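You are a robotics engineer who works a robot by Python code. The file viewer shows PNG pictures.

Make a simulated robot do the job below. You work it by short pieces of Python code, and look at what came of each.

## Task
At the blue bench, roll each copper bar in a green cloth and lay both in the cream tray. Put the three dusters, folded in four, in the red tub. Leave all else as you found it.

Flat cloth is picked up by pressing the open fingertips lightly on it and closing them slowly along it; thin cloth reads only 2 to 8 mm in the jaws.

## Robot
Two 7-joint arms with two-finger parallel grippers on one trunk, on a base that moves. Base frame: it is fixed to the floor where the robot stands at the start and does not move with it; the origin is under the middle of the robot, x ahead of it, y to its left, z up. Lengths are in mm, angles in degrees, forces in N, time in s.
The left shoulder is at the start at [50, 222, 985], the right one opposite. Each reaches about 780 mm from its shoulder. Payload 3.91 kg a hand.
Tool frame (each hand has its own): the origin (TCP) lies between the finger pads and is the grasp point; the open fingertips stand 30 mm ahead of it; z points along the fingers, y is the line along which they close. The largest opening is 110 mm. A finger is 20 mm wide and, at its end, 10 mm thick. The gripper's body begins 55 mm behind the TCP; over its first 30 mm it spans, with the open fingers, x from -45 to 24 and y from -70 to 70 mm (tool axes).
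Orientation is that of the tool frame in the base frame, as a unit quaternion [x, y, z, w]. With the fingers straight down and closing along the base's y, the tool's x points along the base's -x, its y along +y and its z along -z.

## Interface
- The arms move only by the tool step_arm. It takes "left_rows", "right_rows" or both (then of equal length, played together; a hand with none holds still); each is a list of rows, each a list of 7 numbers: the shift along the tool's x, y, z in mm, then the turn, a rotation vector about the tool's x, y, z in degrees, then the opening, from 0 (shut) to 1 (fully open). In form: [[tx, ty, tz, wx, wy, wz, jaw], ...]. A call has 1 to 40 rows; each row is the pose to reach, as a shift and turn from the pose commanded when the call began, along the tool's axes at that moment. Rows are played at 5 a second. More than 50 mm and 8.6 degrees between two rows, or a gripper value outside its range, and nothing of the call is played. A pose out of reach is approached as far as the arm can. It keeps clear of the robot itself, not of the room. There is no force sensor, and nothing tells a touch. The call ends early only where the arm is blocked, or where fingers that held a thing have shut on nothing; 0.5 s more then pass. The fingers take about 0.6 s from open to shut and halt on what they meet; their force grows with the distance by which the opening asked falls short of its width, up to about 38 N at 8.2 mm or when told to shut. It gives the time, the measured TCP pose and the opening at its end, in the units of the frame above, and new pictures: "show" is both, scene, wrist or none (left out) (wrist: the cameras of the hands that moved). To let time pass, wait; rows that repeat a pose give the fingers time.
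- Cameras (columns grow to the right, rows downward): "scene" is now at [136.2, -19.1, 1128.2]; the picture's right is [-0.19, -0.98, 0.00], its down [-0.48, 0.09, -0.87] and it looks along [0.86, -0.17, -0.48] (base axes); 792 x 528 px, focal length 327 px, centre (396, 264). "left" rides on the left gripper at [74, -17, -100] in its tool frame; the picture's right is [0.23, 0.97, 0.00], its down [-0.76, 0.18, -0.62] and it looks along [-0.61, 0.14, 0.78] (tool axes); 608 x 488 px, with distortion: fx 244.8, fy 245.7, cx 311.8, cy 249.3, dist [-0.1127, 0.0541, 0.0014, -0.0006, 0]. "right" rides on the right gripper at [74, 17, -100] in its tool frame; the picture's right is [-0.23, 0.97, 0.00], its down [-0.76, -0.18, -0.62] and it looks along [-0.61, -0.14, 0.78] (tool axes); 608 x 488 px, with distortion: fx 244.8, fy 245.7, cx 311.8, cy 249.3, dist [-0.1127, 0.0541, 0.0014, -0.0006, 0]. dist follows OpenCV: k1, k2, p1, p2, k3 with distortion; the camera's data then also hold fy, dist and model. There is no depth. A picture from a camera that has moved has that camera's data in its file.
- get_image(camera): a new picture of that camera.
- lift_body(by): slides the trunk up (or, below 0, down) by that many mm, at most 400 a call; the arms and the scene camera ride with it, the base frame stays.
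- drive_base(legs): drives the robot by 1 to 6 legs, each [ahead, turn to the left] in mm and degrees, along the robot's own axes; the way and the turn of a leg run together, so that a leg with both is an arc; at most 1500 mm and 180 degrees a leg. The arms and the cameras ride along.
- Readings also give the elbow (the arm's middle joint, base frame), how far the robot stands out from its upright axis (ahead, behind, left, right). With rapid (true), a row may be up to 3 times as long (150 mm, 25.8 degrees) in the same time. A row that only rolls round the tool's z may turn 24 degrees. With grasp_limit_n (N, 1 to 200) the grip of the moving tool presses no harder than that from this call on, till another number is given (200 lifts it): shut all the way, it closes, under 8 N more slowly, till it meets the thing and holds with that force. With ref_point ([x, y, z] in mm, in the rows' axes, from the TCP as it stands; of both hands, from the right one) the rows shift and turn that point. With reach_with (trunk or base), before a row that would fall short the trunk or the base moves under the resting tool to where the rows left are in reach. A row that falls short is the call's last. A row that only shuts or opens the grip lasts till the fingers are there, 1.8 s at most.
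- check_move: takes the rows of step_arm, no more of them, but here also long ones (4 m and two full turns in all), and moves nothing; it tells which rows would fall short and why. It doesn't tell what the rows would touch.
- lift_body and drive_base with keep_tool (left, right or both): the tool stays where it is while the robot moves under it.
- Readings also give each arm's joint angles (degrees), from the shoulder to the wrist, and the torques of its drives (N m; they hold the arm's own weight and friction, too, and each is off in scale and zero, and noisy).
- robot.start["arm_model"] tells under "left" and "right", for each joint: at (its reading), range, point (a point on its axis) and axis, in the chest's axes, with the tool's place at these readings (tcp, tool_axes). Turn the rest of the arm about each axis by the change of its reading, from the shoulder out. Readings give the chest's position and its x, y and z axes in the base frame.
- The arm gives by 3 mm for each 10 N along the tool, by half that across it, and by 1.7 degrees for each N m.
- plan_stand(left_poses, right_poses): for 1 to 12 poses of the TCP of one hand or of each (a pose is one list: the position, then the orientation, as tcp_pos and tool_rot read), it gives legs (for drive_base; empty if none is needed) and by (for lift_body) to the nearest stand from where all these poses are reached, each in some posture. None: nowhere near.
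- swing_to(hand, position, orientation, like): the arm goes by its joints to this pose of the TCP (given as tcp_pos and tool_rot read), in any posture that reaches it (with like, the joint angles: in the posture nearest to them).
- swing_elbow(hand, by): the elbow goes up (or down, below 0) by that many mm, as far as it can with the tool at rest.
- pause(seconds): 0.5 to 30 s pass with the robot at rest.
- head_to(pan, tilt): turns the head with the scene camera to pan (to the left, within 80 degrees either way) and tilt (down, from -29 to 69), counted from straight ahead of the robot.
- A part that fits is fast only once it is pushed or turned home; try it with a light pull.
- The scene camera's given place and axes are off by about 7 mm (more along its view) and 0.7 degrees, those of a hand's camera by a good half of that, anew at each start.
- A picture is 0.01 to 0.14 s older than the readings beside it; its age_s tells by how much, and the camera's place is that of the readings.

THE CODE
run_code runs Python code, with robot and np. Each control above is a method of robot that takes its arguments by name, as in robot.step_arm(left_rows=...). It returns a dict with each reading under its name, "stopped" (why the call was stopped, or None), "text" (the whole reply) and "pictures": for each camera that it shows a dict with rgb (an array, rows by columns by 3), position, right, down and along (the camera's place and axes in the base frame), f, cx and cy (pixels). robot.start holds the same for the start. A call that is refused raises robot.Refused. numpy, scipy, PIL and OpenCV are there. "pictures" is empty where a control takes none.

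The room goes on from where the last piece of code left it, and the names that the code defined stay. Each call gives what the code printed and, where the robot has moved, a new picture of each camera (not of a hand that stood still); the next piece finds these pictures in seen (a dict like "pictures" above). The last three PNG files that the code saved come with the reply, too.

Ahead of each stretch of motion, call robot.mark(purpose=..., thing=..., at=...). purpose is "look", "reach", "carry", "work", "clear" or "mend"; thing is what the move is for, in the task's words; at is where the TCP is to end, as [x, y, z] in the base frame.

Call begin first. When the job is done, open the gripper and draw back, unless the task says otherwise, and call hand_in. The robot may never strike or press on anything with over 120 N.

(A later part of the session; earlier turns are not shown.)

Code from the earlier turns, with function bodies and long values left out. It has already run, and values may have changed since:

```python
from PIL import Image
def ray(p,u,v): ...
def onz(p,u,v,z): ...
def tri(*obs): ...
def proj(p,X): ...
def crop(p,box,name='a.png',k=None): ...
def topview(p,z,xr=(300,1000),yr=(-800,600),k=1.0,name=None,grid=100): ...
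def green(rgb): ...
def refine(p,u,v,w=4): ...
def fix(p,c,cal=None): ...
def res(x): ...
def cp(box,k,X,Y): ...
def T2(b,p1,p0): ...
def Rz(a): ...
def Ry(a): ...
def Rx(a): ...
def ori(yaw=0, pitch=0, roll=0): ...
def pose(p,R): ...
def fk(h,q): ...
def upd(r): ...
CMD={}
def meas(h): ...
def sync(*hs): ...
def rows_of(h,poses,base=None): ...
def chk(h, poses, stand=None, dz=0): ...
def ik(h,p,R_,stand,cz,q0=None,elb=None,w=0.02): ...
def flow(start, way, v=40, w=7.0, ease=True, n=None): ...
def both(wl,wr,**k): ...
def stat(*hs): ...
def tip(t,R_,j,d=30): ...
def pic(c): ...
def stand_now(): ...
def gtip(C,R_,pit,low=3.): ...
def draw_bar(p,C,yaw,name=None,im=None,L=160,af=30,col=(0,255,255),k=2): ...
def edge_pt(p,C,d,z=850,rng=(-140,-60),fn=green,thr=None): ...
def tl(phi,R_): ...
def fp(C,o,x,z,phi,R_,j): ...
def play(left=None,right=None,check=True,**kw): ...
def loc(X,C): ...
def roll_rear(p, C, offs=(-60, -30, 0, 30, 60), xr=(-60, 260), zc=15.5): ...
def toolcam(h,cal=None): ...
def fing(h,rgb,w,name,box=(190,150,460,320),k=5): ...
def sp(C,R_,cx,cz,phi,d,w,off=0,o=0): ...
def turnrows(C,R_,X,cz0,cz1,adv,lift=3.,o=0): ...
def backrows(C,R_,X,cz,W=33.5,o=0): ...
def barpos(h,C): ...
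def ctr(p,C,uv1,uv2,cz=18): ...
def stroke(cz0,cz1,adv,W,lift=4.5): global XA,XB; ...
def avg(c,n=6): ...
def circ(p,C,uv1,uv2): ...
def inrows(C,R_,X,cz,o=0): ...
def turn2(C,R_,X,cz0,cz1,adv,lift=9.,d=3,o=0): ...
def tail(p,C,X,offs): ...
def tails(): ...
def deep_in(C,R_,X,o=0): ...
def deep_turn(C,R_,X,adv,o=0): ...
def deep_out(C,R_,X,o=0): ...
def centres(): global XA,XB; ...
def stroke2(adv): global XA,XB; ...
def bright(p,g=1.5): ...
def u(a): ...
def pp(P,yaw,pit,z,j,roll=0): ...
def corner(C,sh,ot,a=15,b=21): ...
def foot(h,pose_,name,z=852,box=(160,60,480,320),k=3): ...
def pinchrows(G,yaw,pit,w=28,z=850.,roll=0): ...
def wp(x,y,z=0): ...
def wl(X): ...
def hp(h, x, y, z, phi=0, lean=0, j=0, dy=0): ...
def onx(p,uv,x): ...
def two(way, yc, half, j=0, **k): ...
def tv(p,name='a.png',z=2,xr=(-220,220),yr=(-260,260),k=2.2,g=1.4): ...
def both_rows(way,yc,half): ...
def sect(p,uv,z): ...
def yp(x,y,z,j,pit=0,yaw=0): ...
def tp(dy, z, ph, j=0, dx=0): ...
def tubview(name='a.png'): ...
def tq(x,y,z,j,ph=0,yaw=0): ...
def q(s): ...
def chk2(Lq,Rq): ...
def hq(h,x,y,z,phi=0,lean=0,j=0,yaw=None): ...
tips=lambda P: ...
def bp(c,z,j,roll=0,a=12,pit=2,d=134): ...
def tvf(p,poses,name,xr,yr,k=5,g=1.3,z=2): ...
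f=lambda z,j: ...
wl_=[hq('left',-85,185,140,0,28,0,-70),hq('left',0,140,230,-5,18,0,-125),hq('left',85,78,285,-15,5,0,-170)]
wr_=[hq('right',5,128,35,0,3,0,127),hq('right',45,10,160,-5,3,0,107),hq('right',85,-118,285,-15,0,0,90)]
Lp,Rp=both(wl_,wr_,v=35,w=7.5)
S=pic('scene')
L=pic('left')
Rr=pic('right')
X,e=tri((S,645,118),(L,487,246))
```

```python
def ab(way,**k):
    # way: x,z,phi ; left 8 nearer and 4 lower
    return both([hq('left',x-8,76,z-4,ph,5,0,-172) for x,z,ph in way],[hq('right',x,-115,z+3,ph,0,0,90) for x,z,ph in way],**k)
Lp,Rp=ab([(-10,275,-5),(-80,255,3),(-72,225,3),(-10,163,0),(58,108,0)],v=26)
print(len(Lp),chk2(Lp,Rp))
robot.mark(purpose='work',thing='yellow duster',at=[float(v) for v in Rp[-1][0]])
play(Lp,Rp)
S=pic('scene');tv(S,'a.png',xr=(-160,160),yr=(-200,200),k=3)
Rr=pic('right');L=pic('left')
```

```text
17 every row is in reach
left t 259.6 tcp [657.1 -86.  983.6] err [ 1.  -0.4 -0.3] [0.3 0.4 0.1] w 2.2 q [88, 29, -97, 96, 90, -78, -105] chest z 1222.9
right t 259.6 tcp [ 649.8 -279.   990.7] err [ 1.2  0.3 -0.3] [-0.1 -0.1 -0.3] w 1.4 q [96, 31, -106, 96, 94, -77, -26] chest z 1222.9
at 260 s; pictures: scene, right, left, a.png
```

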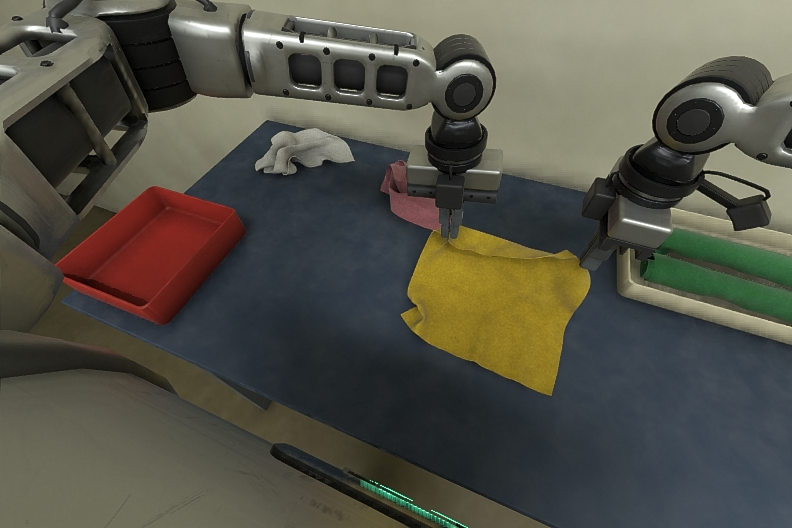

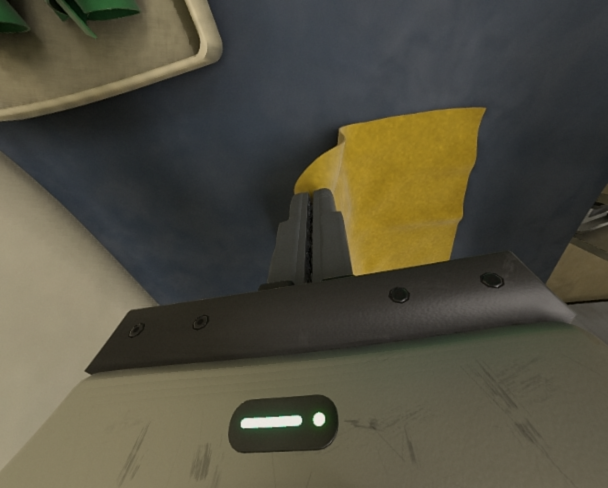

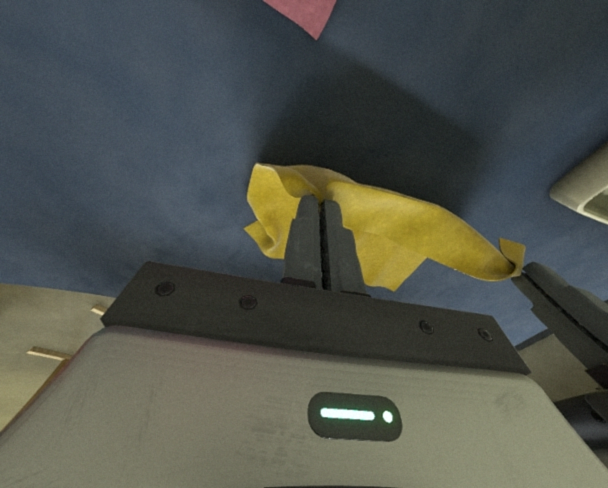

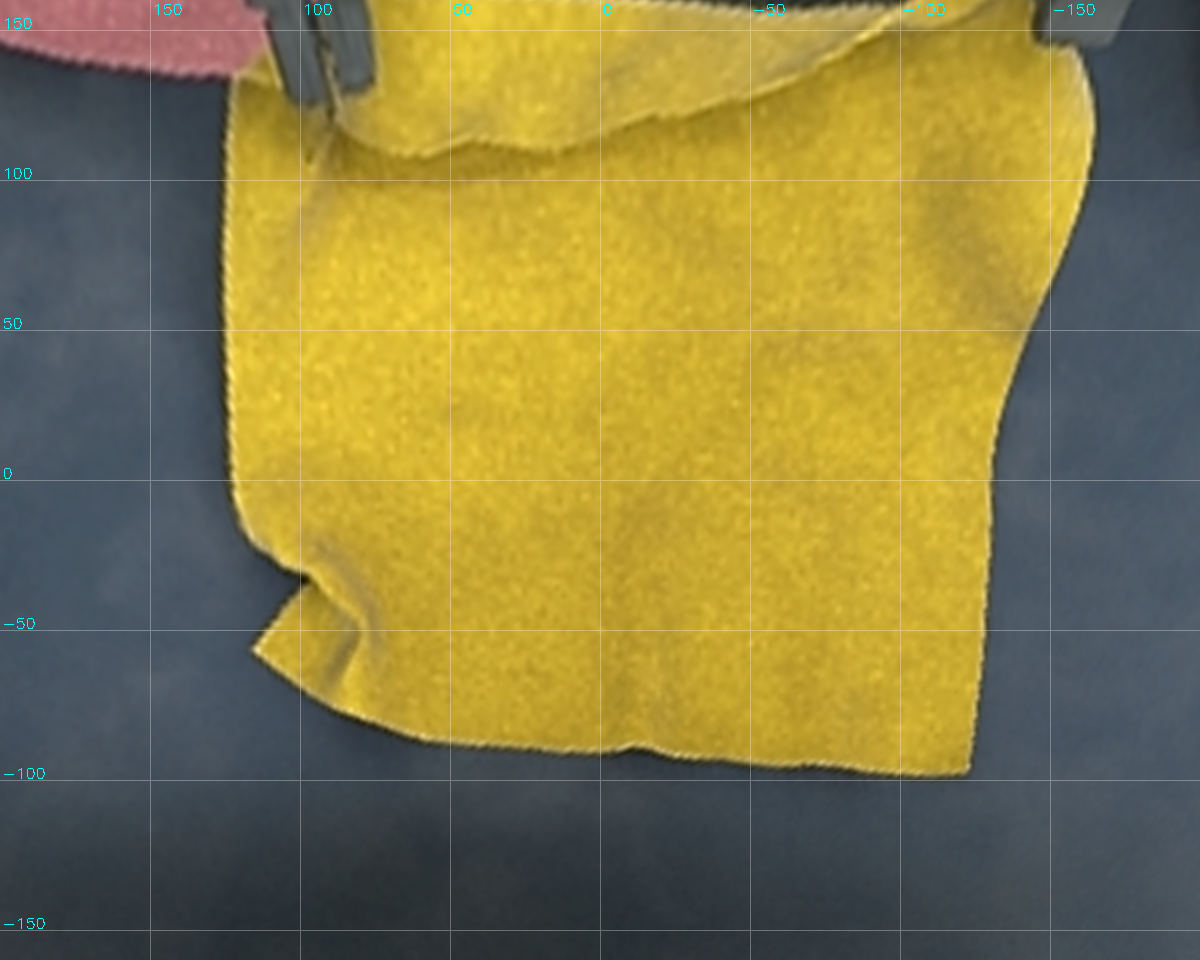

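```python
crop(bright(S,1.4),(385,215,605,405),'a.png',6)
crop(bright(L,1.4),(225,150,345,280),'b.png',7)
for n,(p,uu,vv) in dict(C=(Rr,485,108),bend=(Rr,340,128),Lb=(L,257,163),Lc=(L,244,229)).items(): print(n,[wl(onz(p,uu,vv,850+z)).round(0).tolist() for z in(2,15)])
```

```text
C [[-101.0, -120.0, 2.0], [-93.0, -124.0, 15.0]]
bend [[29.0, -131.0, 2.0], [29.0, -134.0, 15.0]]
Lb [[29.0, 117.0, 2.0], [34.0, 117.0, 15.0]]
Lc [[-52.0, 113.0, 2.0], [-42.0, 113.0, 15.0]]
at 260 s; pictures: a.png, b.png
```

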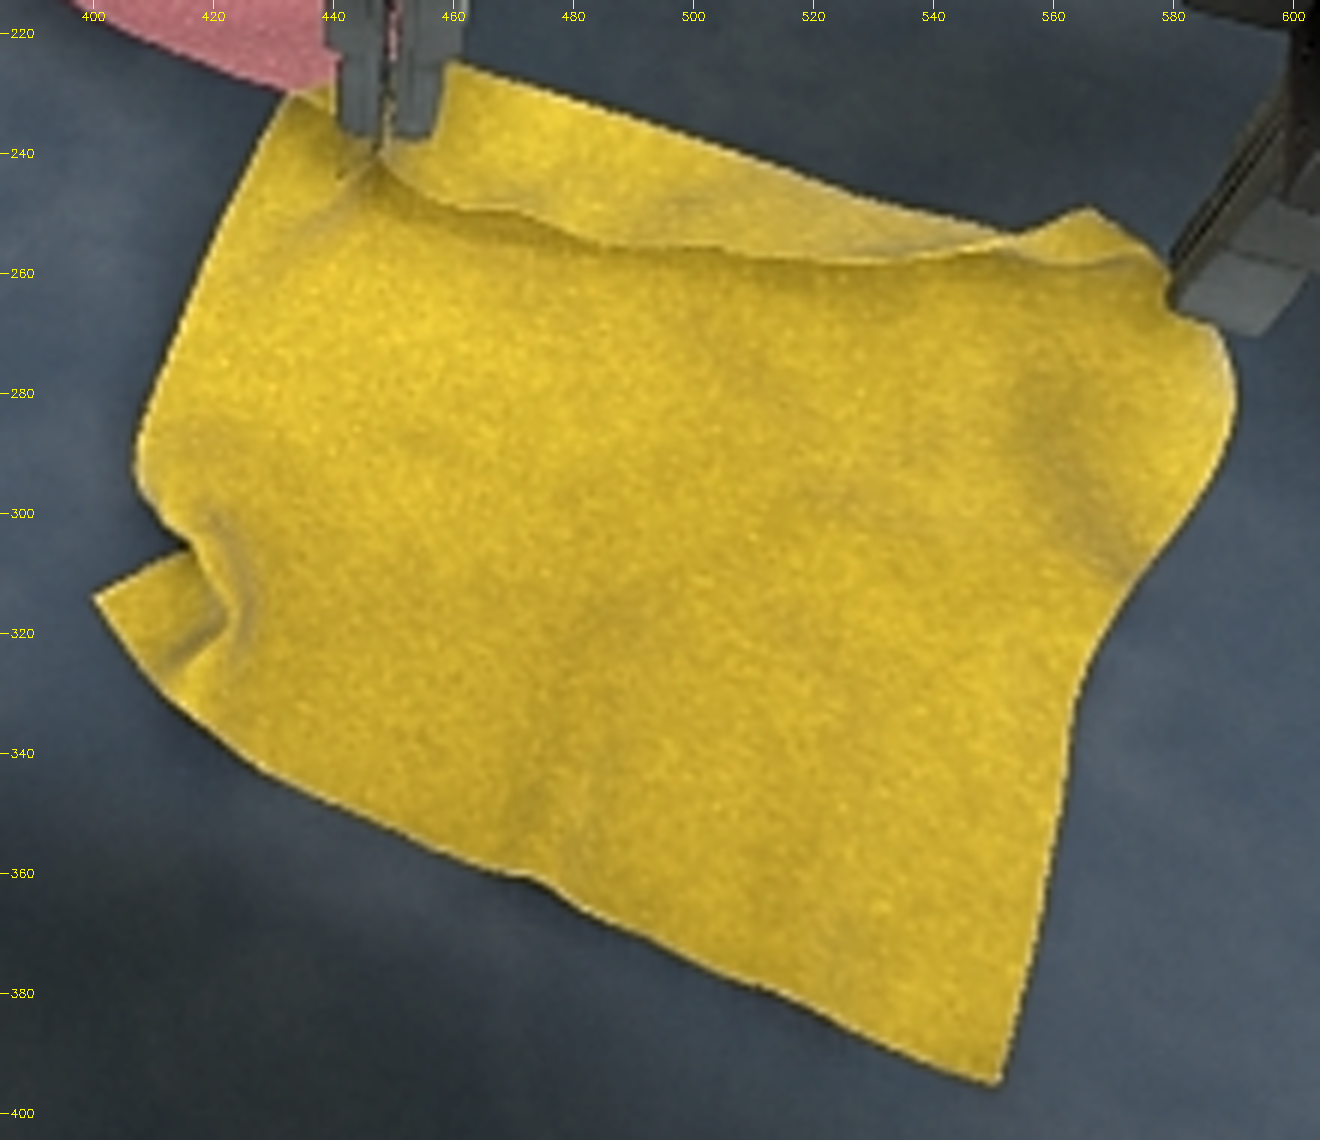

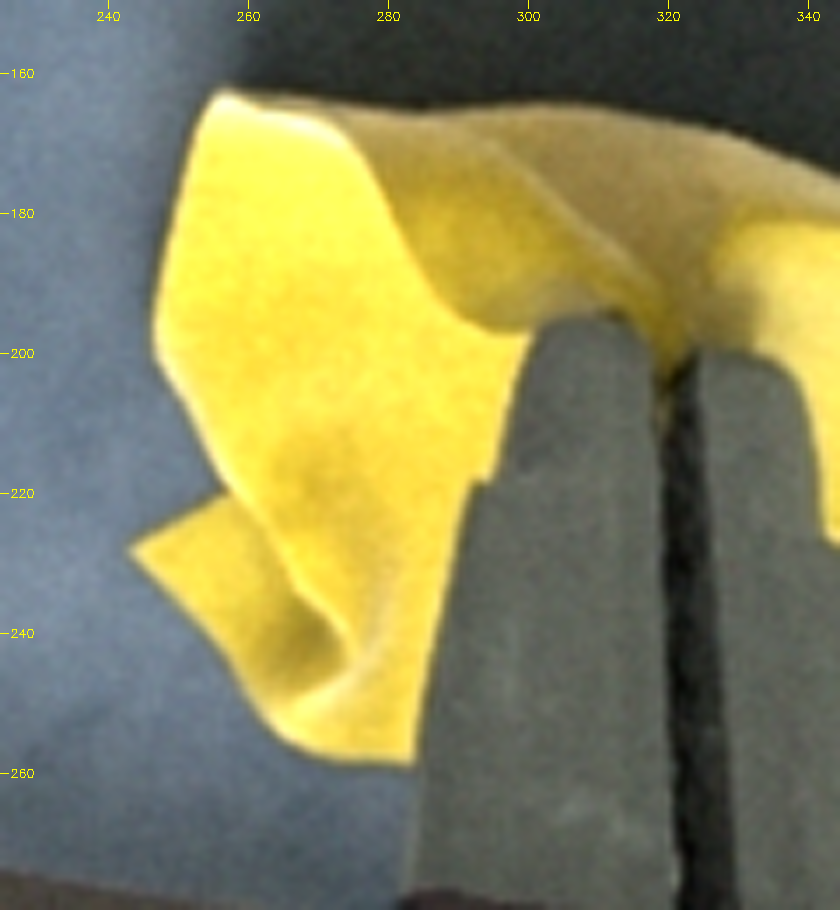

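```python
Lp,Rp=ab([(5,165,2),(-60,232,6),(-105,262,10)],v=32)
print(len(Lp),chk2(Lp,Rp))
robot.mark(purpose='mend',thing='yellow duster',at=[float(v) for v in Rp[-1][0]])
play(Lp,Rp)
S=pic('scene');crop(bright(S,1.4),(300,150,700,500),'a.png',3)
L=pic('left');crop(bright(L,1.3),(200,80,540,310),'b.png',4)
```

```text
9 every row is in reach
left t 262.1 tcp [ 499.8  -74.4 1138. ] err [ 1.  -1.4  0.6] [0.1 0.2 0.2] w 2.2 q [105, 36, -84, 122, 118, -91, -82] chest z 1222.4
right t 262.1 tcp [ 491.5 -266.1 1144.1] err [ 0.2  0.5 -0.4] [-0.  -0.2 -0.1] w 1.4 q [114, 40, -93, 122, 122, -92, -8] chest z 1222.4
at 263 s; pictures: scene, right, left, a.png, b.png
```

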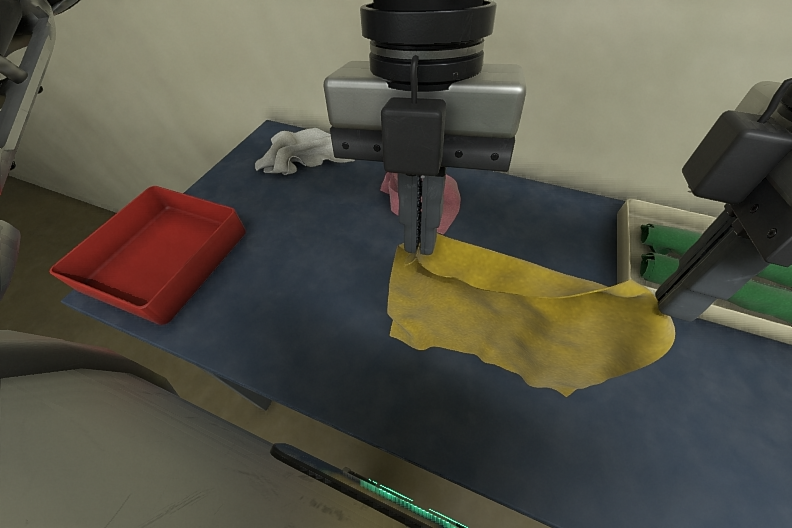

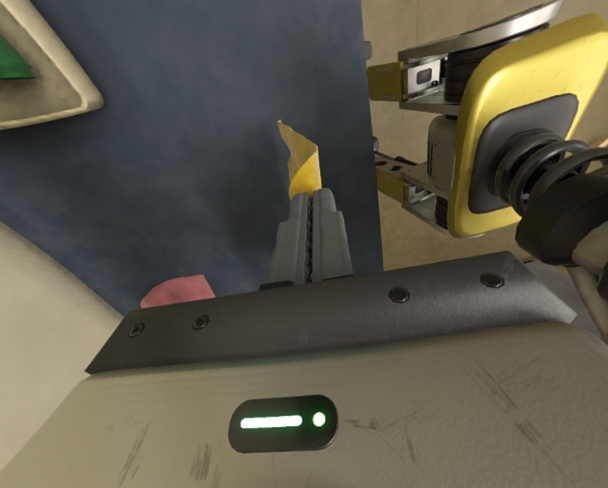

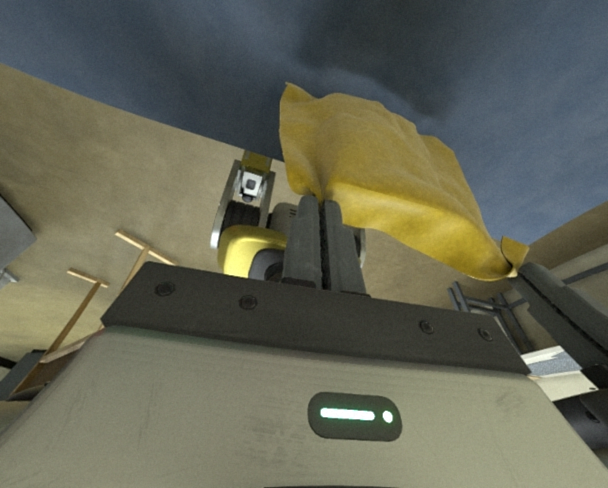

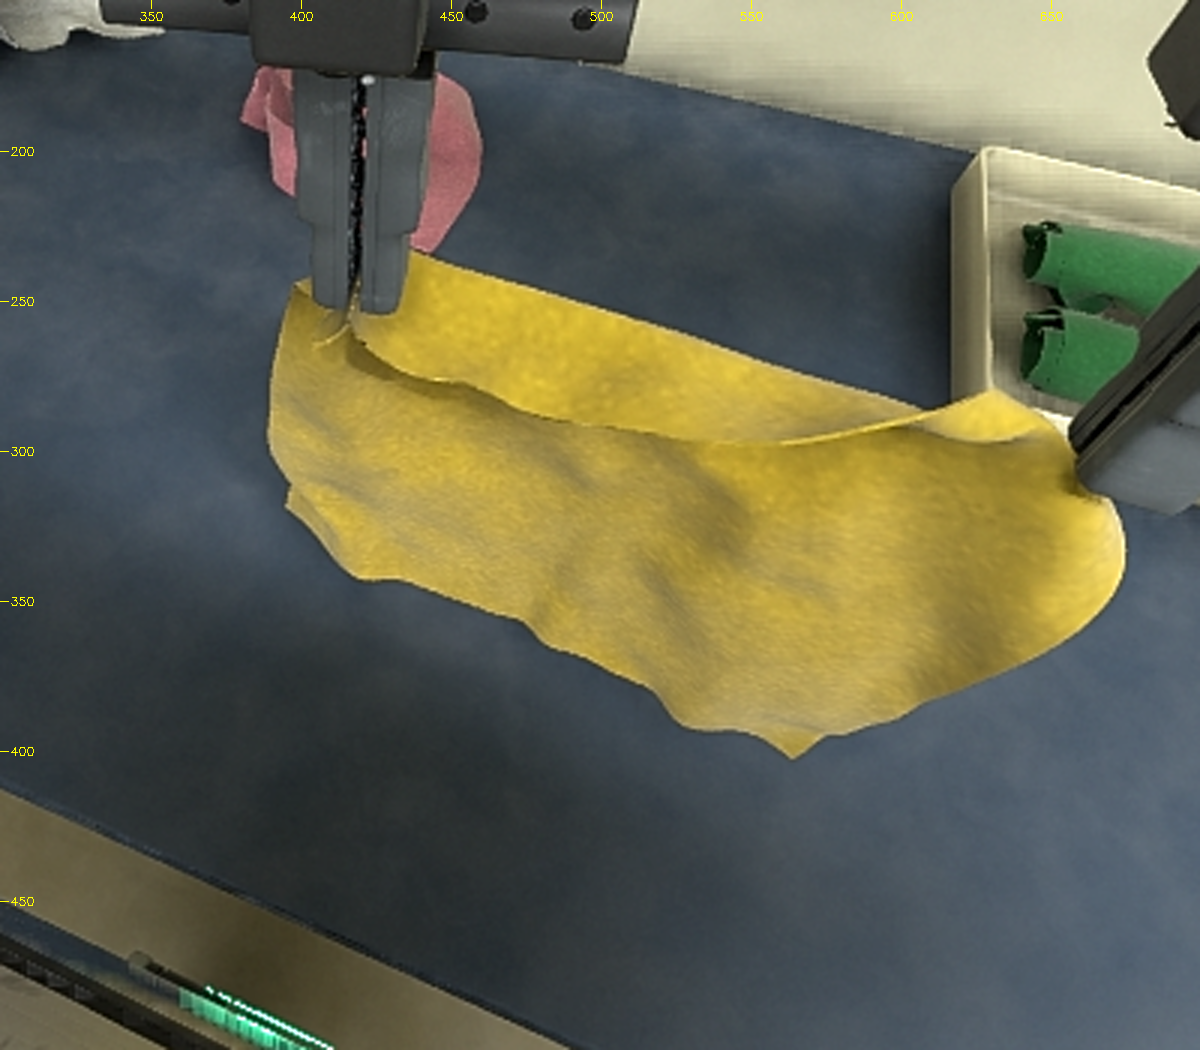

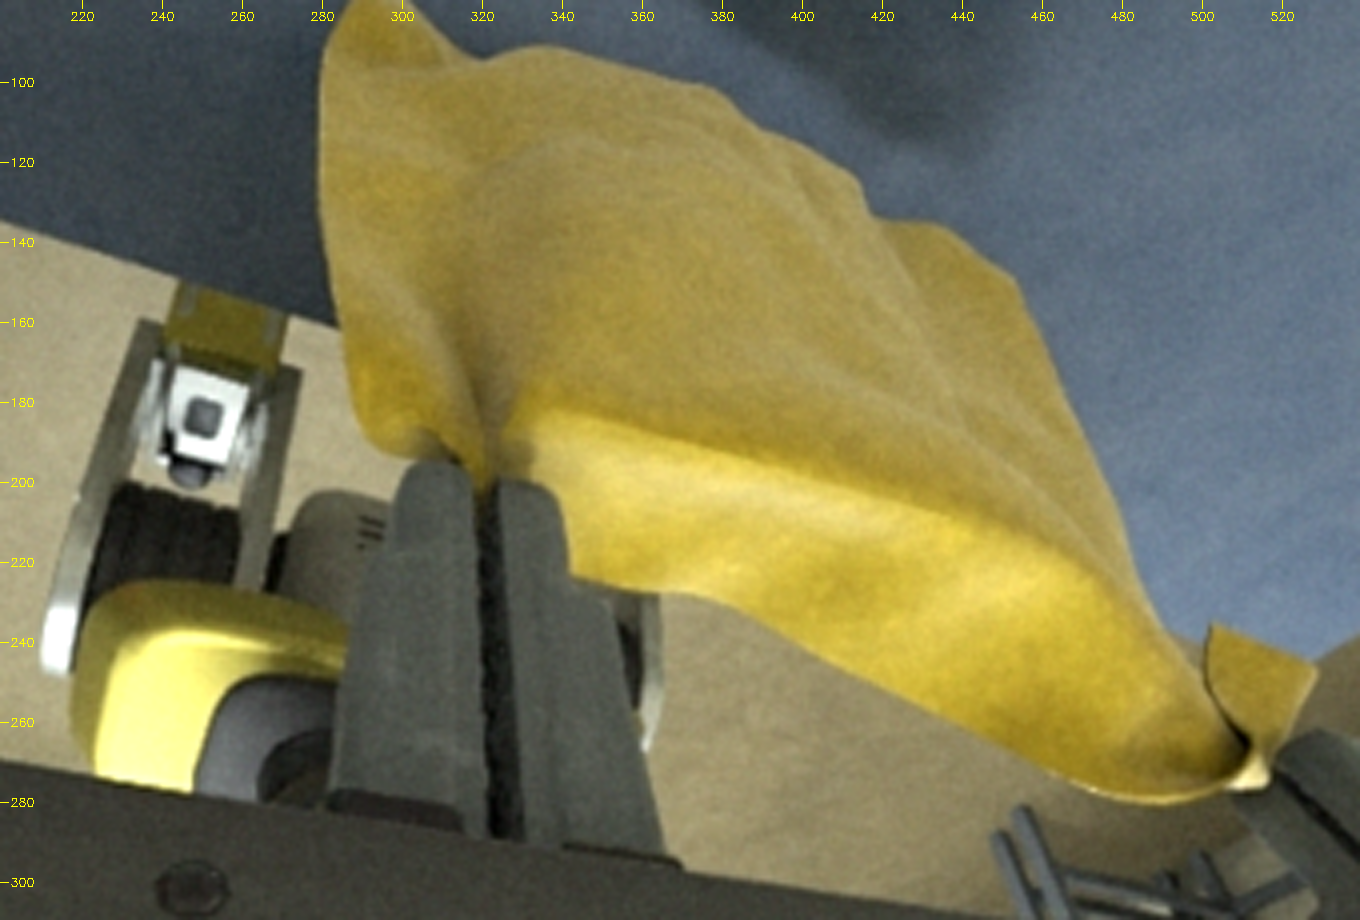

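```python
Lp,Rp=ab([(-92,238,9),(-55,224,7),(-15,205,4),(35,160,2),(85,110,0)],v=20)
robot.mark(purpose='work',thing='yellow duster',at=[float(v) for v in Rp[-1][0]])
play(Lp,Rp)
S=pic('scene');tv(S,'a.png',xr=(-160,160),yr=(-200,200),k=3)
Rr=pic('right');L=pic('left')
```

```text
left t 267.1 tcp [683.8 -89.1 986.4] err [ 0.7 -1.3  0.5] [0.  0.3 0.1] w 2.2 q [89, 27, -97, 89, 92, -78, -110] chest z 1222.2
right t 267.1 tcp [ 675.8 -281.7  992.4] err [ 0.3 -0.3 -0.6] [ 0.2 -0.  -0.2] w 1.4 q [95, 28, -104, 89, 95, -78, -31] chest z 1222.2
at 267 s; pictures: scene, right, left, a.png
```

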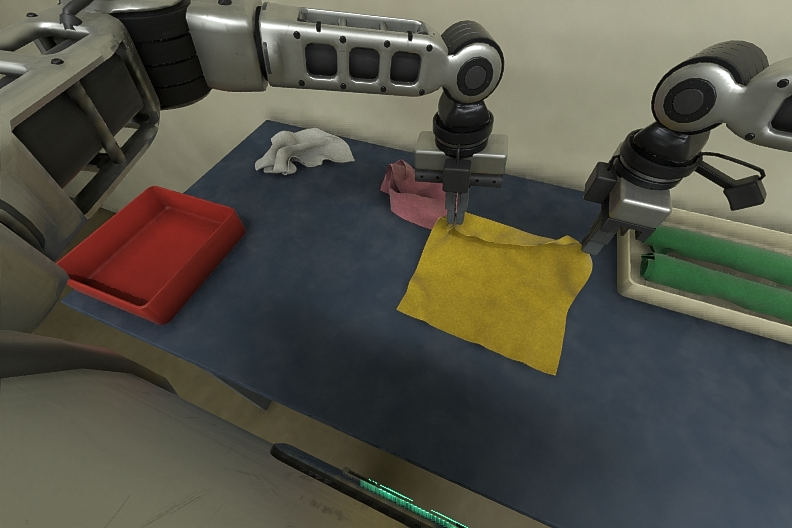

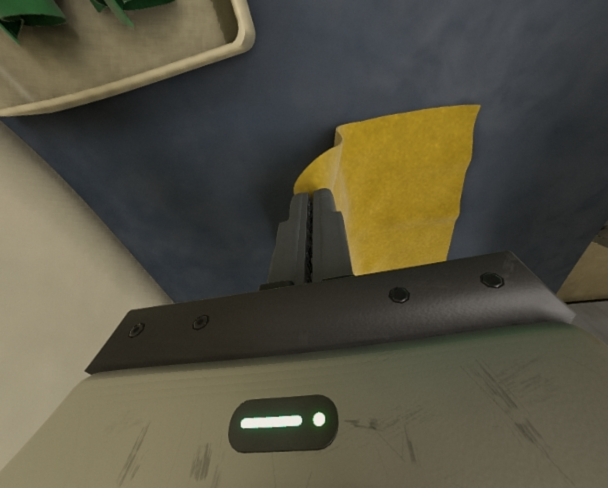

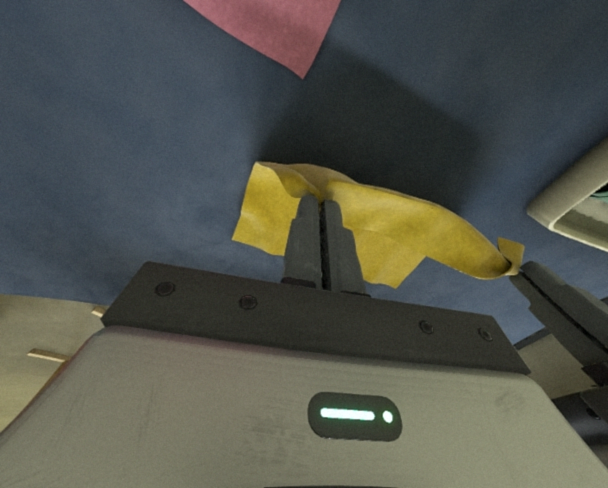

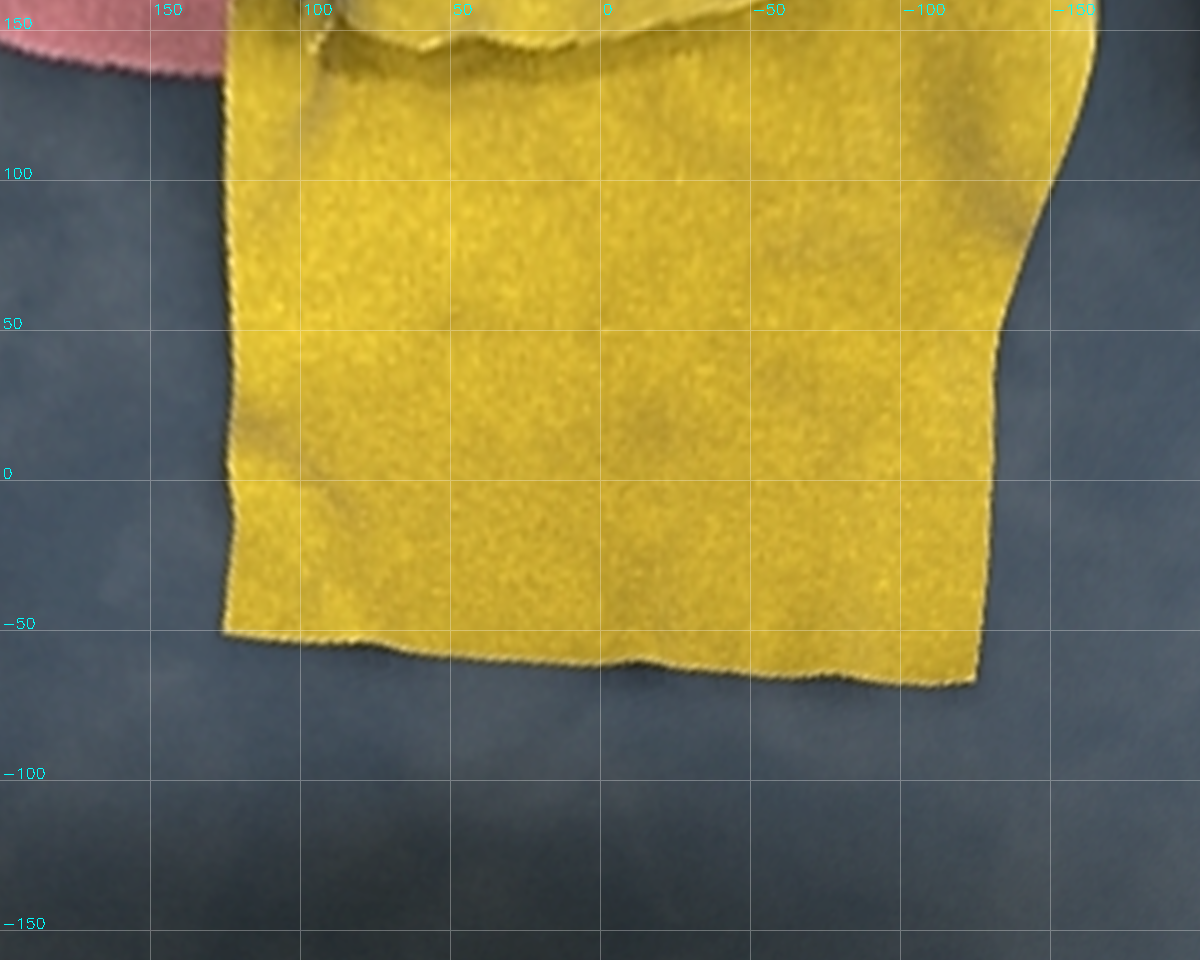

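```python
wl_=[hq('left',x,y,z,0,5,0,yw) for x,y,z,yw in[(45,78,101,-174),(5,80,78,-177),(-24,81,44,-180),(-36,82,16,-183)]]
wr_=[hq('right',x,y,z,0,0,0,yw) for x,y,z,yw in[(42,-115,105,89),(-4,-113,82,88),(-32,-111,46,87),(-44,-110,18,86)]]
Lp,Rp=both(wl_,wr_,v=22)
robot.mark(purpose='work',thing='yellow duster',at=[float(v) for v in Rp[-1][0]])
play(Lp,Rp)
S=pic('scene');tv(S,'a.png',xr=(-130,130),yr=(-200,200),k=3)
Rr=pic('right');L=pic('left')
crop(bright(L,1.3),(200,20,540,310),'b.png',3);crop(bright(Rr,1.5),(100,60,440,300),'c.png',3)
```

```text
left t 269.5 tcp [571.3 -73.6 896.5] err [ 0.4 -0.8  0.6] [0.1 0.4 0.1] w 2.2 q [80, 34, -106, 112, 75, -69, -101] chest z 1223.2
right t 269.5 tcp [ 548.1 -266.1  897.4] err [ 0.8  0.  -0.6] [-0.1  0.2  0. ] w 1.4 q [87, 33, -114, 114, 76, -68, -2] chest z 1223.2
at 270 s; pictures: scene, right, left, a.png, b.png, c.png
```

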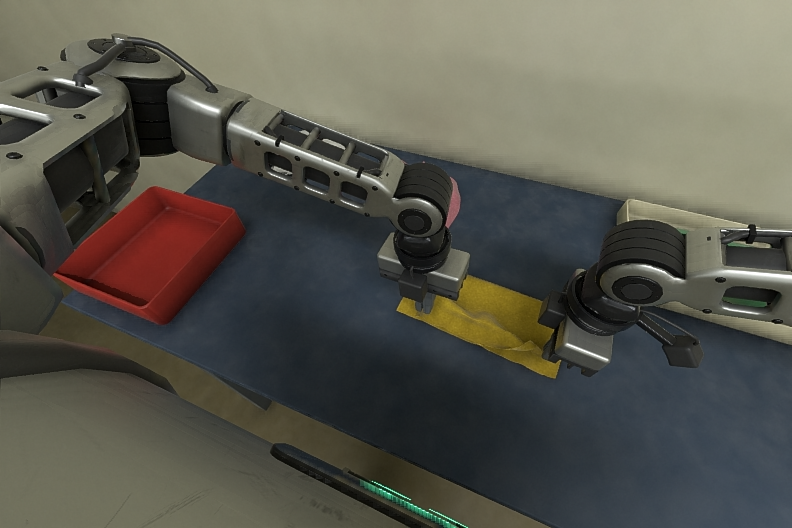

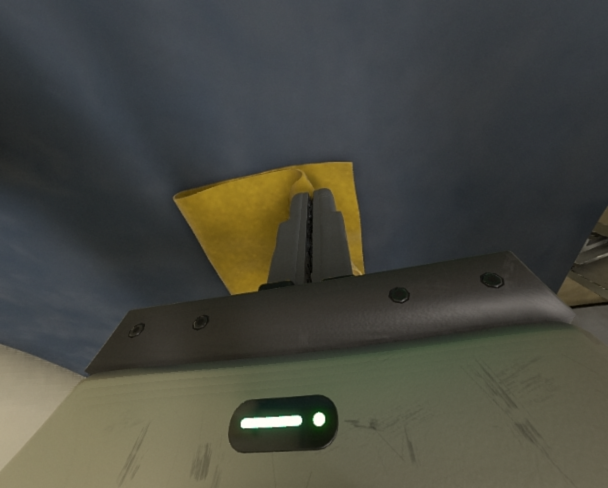

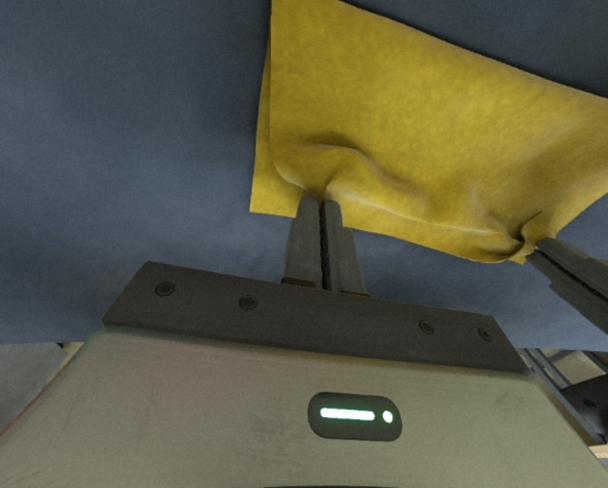

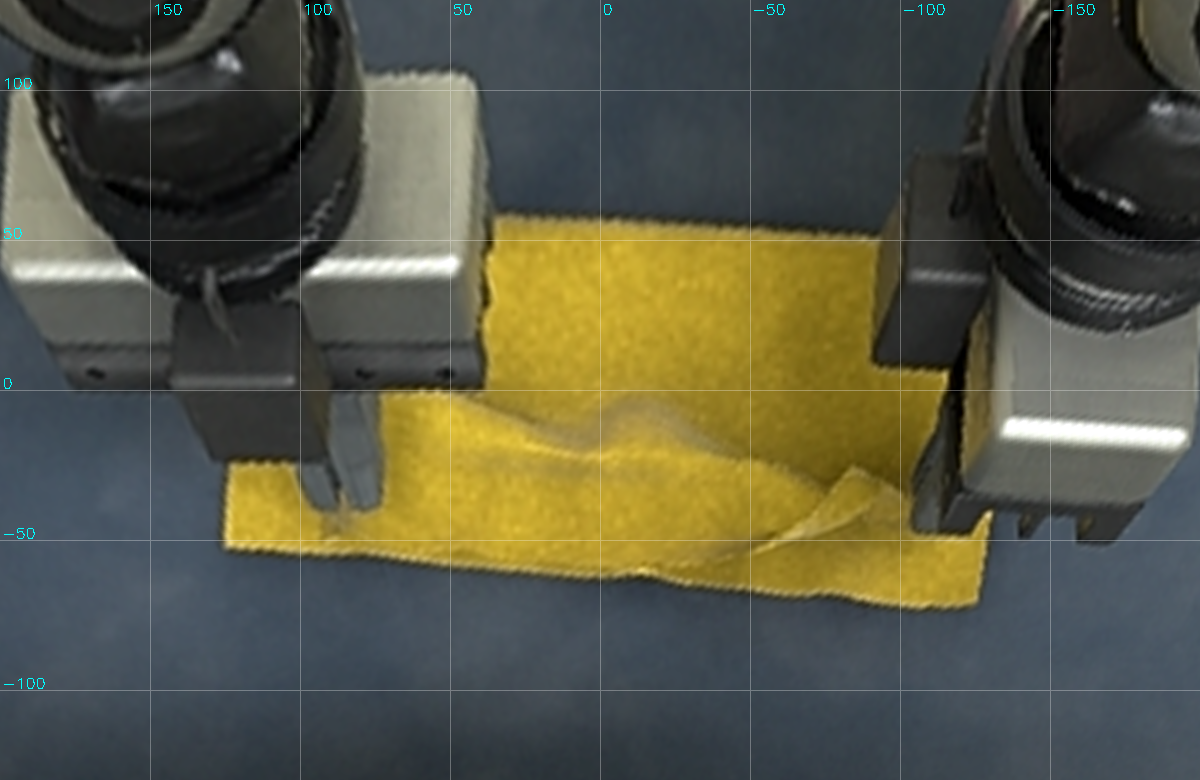

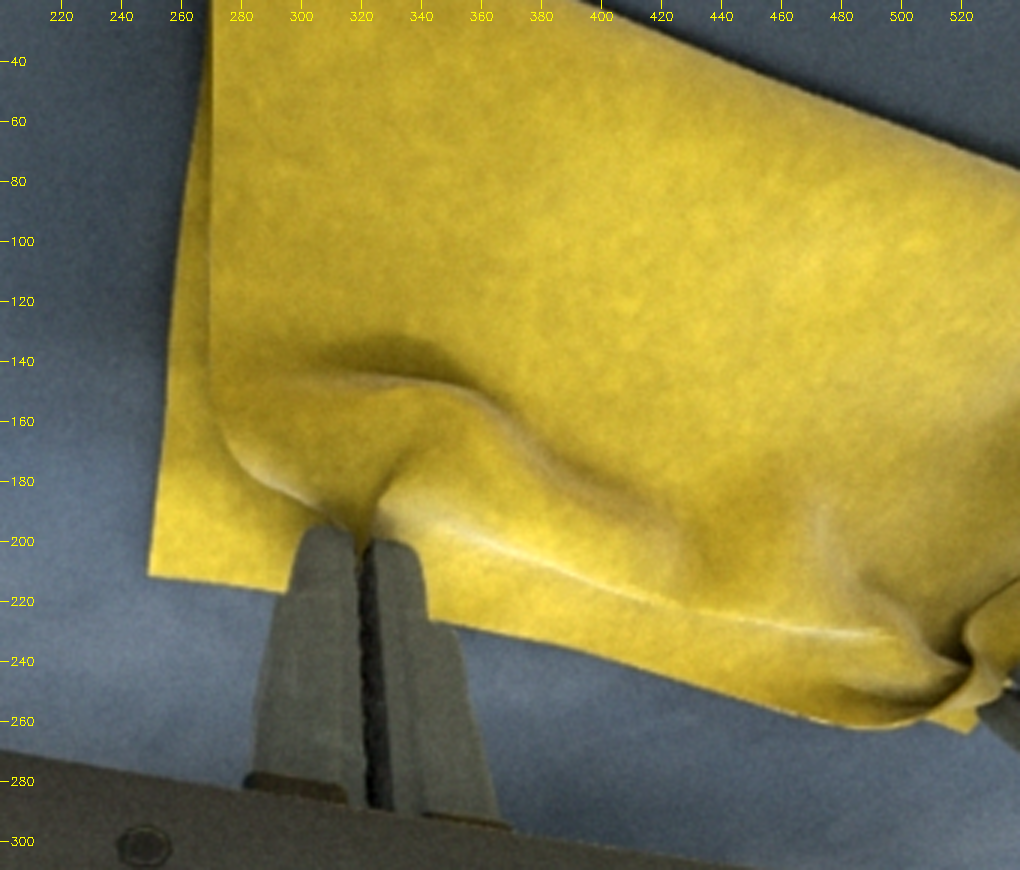

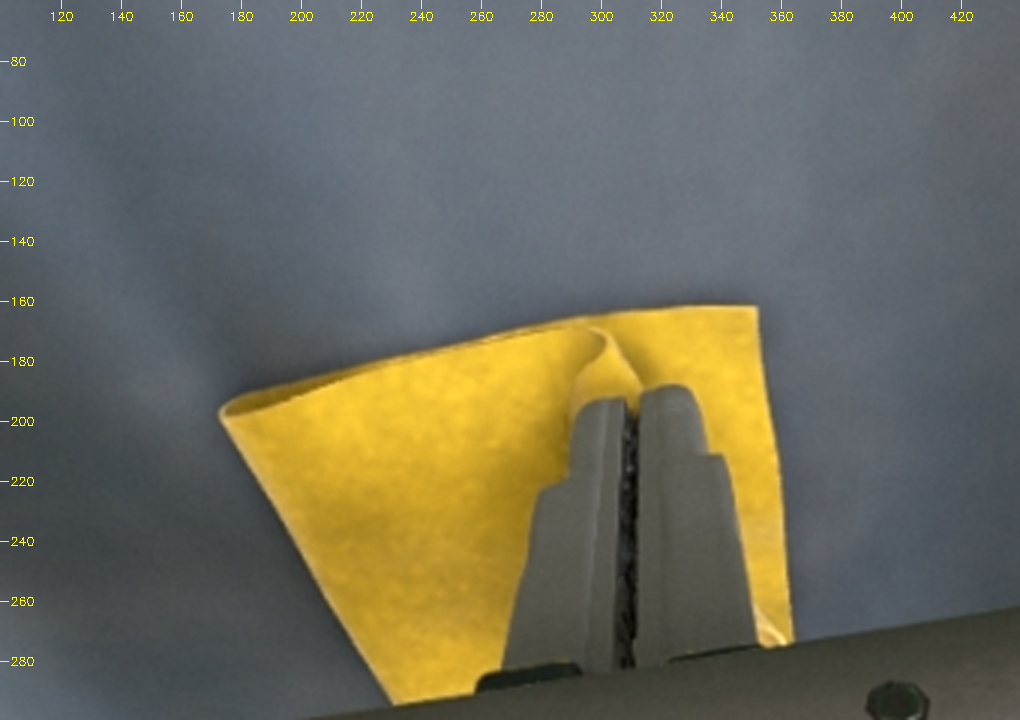

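```python
for n,(p,uu,vv,z) in dict(C=(Rr,352,162,1),foldR=(Rr,173,197,4),foldR2=(Rr,232,295,5),D=(L,250,211,1),foldL=(L,340,0,5),foldL2=(L,540,77,5),foldL3=(L,605,100,5),sideT=(L,270,140,3),sideB=(L,256,140,1)).items(): print(n,wl(onz(p,uu,vv,850+z)).round(1))
a=tv(L,None,z=3,xr=(-100,100),yr=(-150,150),k=4,g=1.2);Image.fromarray(a).save('a.png')
a=tv(Rr,None,z=3,xr=(-100,100),yr=(-150,150),k=4,g=1.5);Image.fromarray(a).save('b.png')
```

```text
C [ -73.8 -123.2    1. ]
foldR [  43.8 -137.7    4. ]
foldR2 [ 51.9 -40.4   5. ]
D [-48.8 122.4   1. ]
foldL [63.8 87.6  5. ]
foldL2 [ 55.9 -24.2   5. ]
foldL3 [ 51.2 -69.2   5. ]
sideT [  0.6 112.5   3. ]
sideB [ -1.1 120.4   1. ]
at 270 s; pictures: a.png, b.png
```

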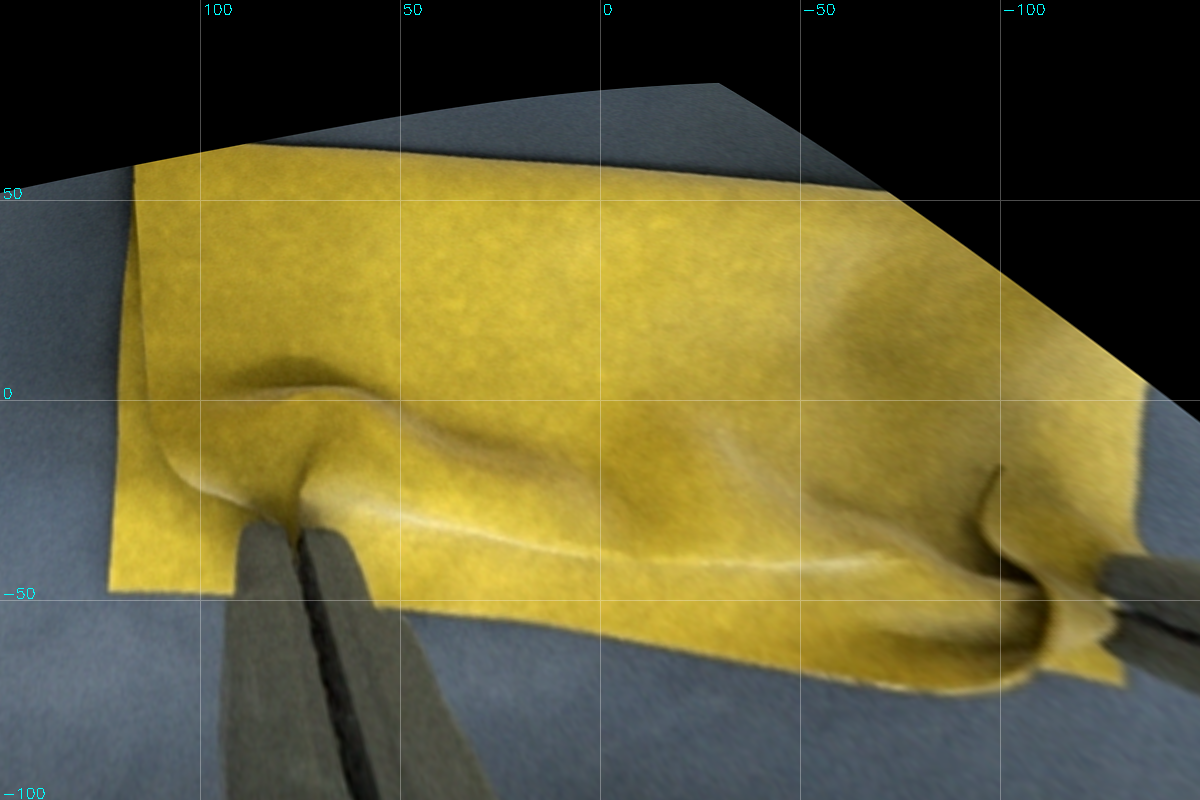

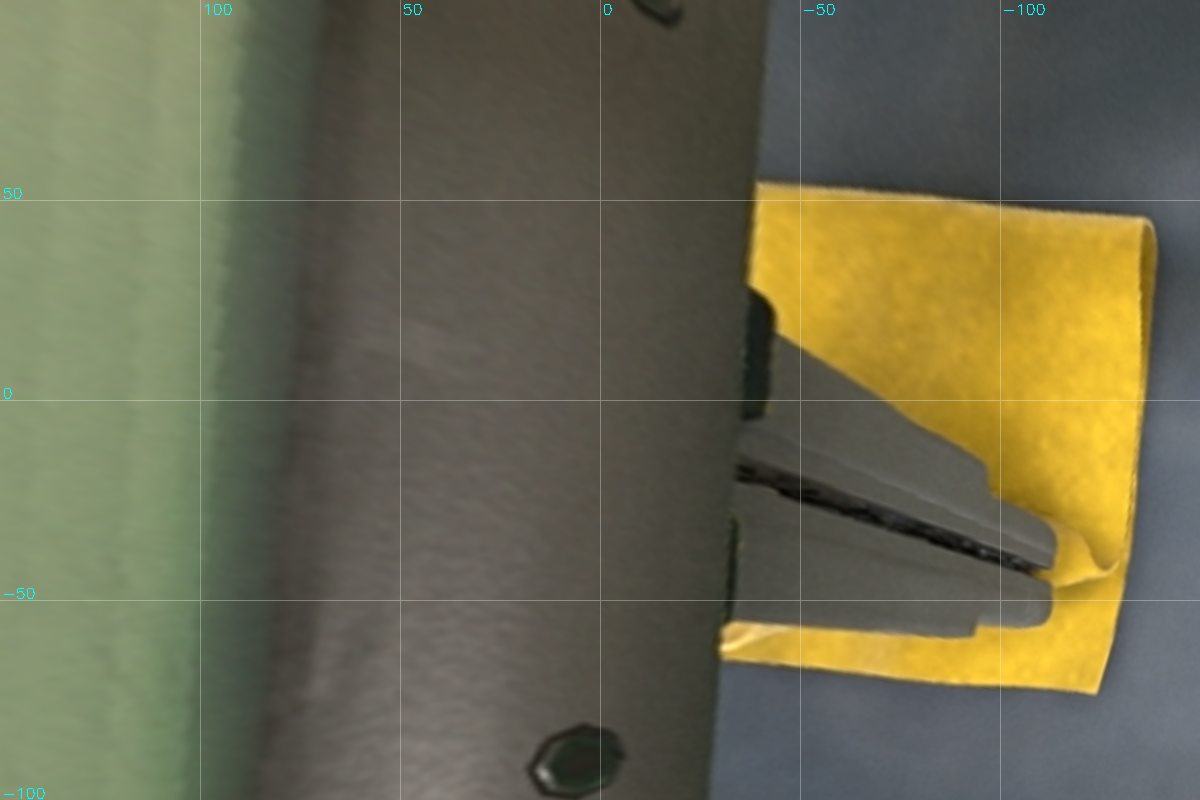

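```python
wl_=[hq('left',-45,86,10,0,3,0,-184),hq('left',-50,89,4,0,2,0,-184)]
wr_=[hq('right',-54,-110,17,-14,0,0,86),hq('right',-61,-110,15,-28,0,0,86)]
Lp,Rp=both(wl_,wr_,v=10)
Rp+=[hq('right',-63,-110,15,-28,0,7,86),hq('right',-68,-110,15,-28,0,14,86),hq('right',-80,-110,16,-28,0,16,86),hq('right',-92,-112,26,-24,0,18,86),hq('right',-95,-118,50,-17,0,24,86)]
robot.mark(purpose='work',thing='yellow duster',at=[float(v) for v in Rp[-1][0]])
play(Lp,Rp)
S=pic('scene');tv(S,'a.png',xr=(-130,130),yr=(-200,200),k=3)
Rr=pic('right');L=pic('left')
crop(bright(L,1.3),(220,60,608,310),'b.png',3);crop(bright(Rr,1.5),(100,60,440,300),'c.png',3)
```

```text
left t 272.5 tcp [557.5 -66.6 884.8] err [ 0.1 -0.4  0.8] [ 0.1  0.2 -0. ] w 2.2 q [79, 33, -108, 114, 72, -71, -98] chest z 1222.4
right t 272.5 tcp [ 487.6 -269.1  928.5] err [ 0.5  0.2 -0.2] [-0.2  0.3 -0.2] w 24.5 q [88, 36, -118, 139, 50, -78, 26] chest z 1222.4
at 272 s; pictures: scene, right, left, a.png, b.png, c.png
```

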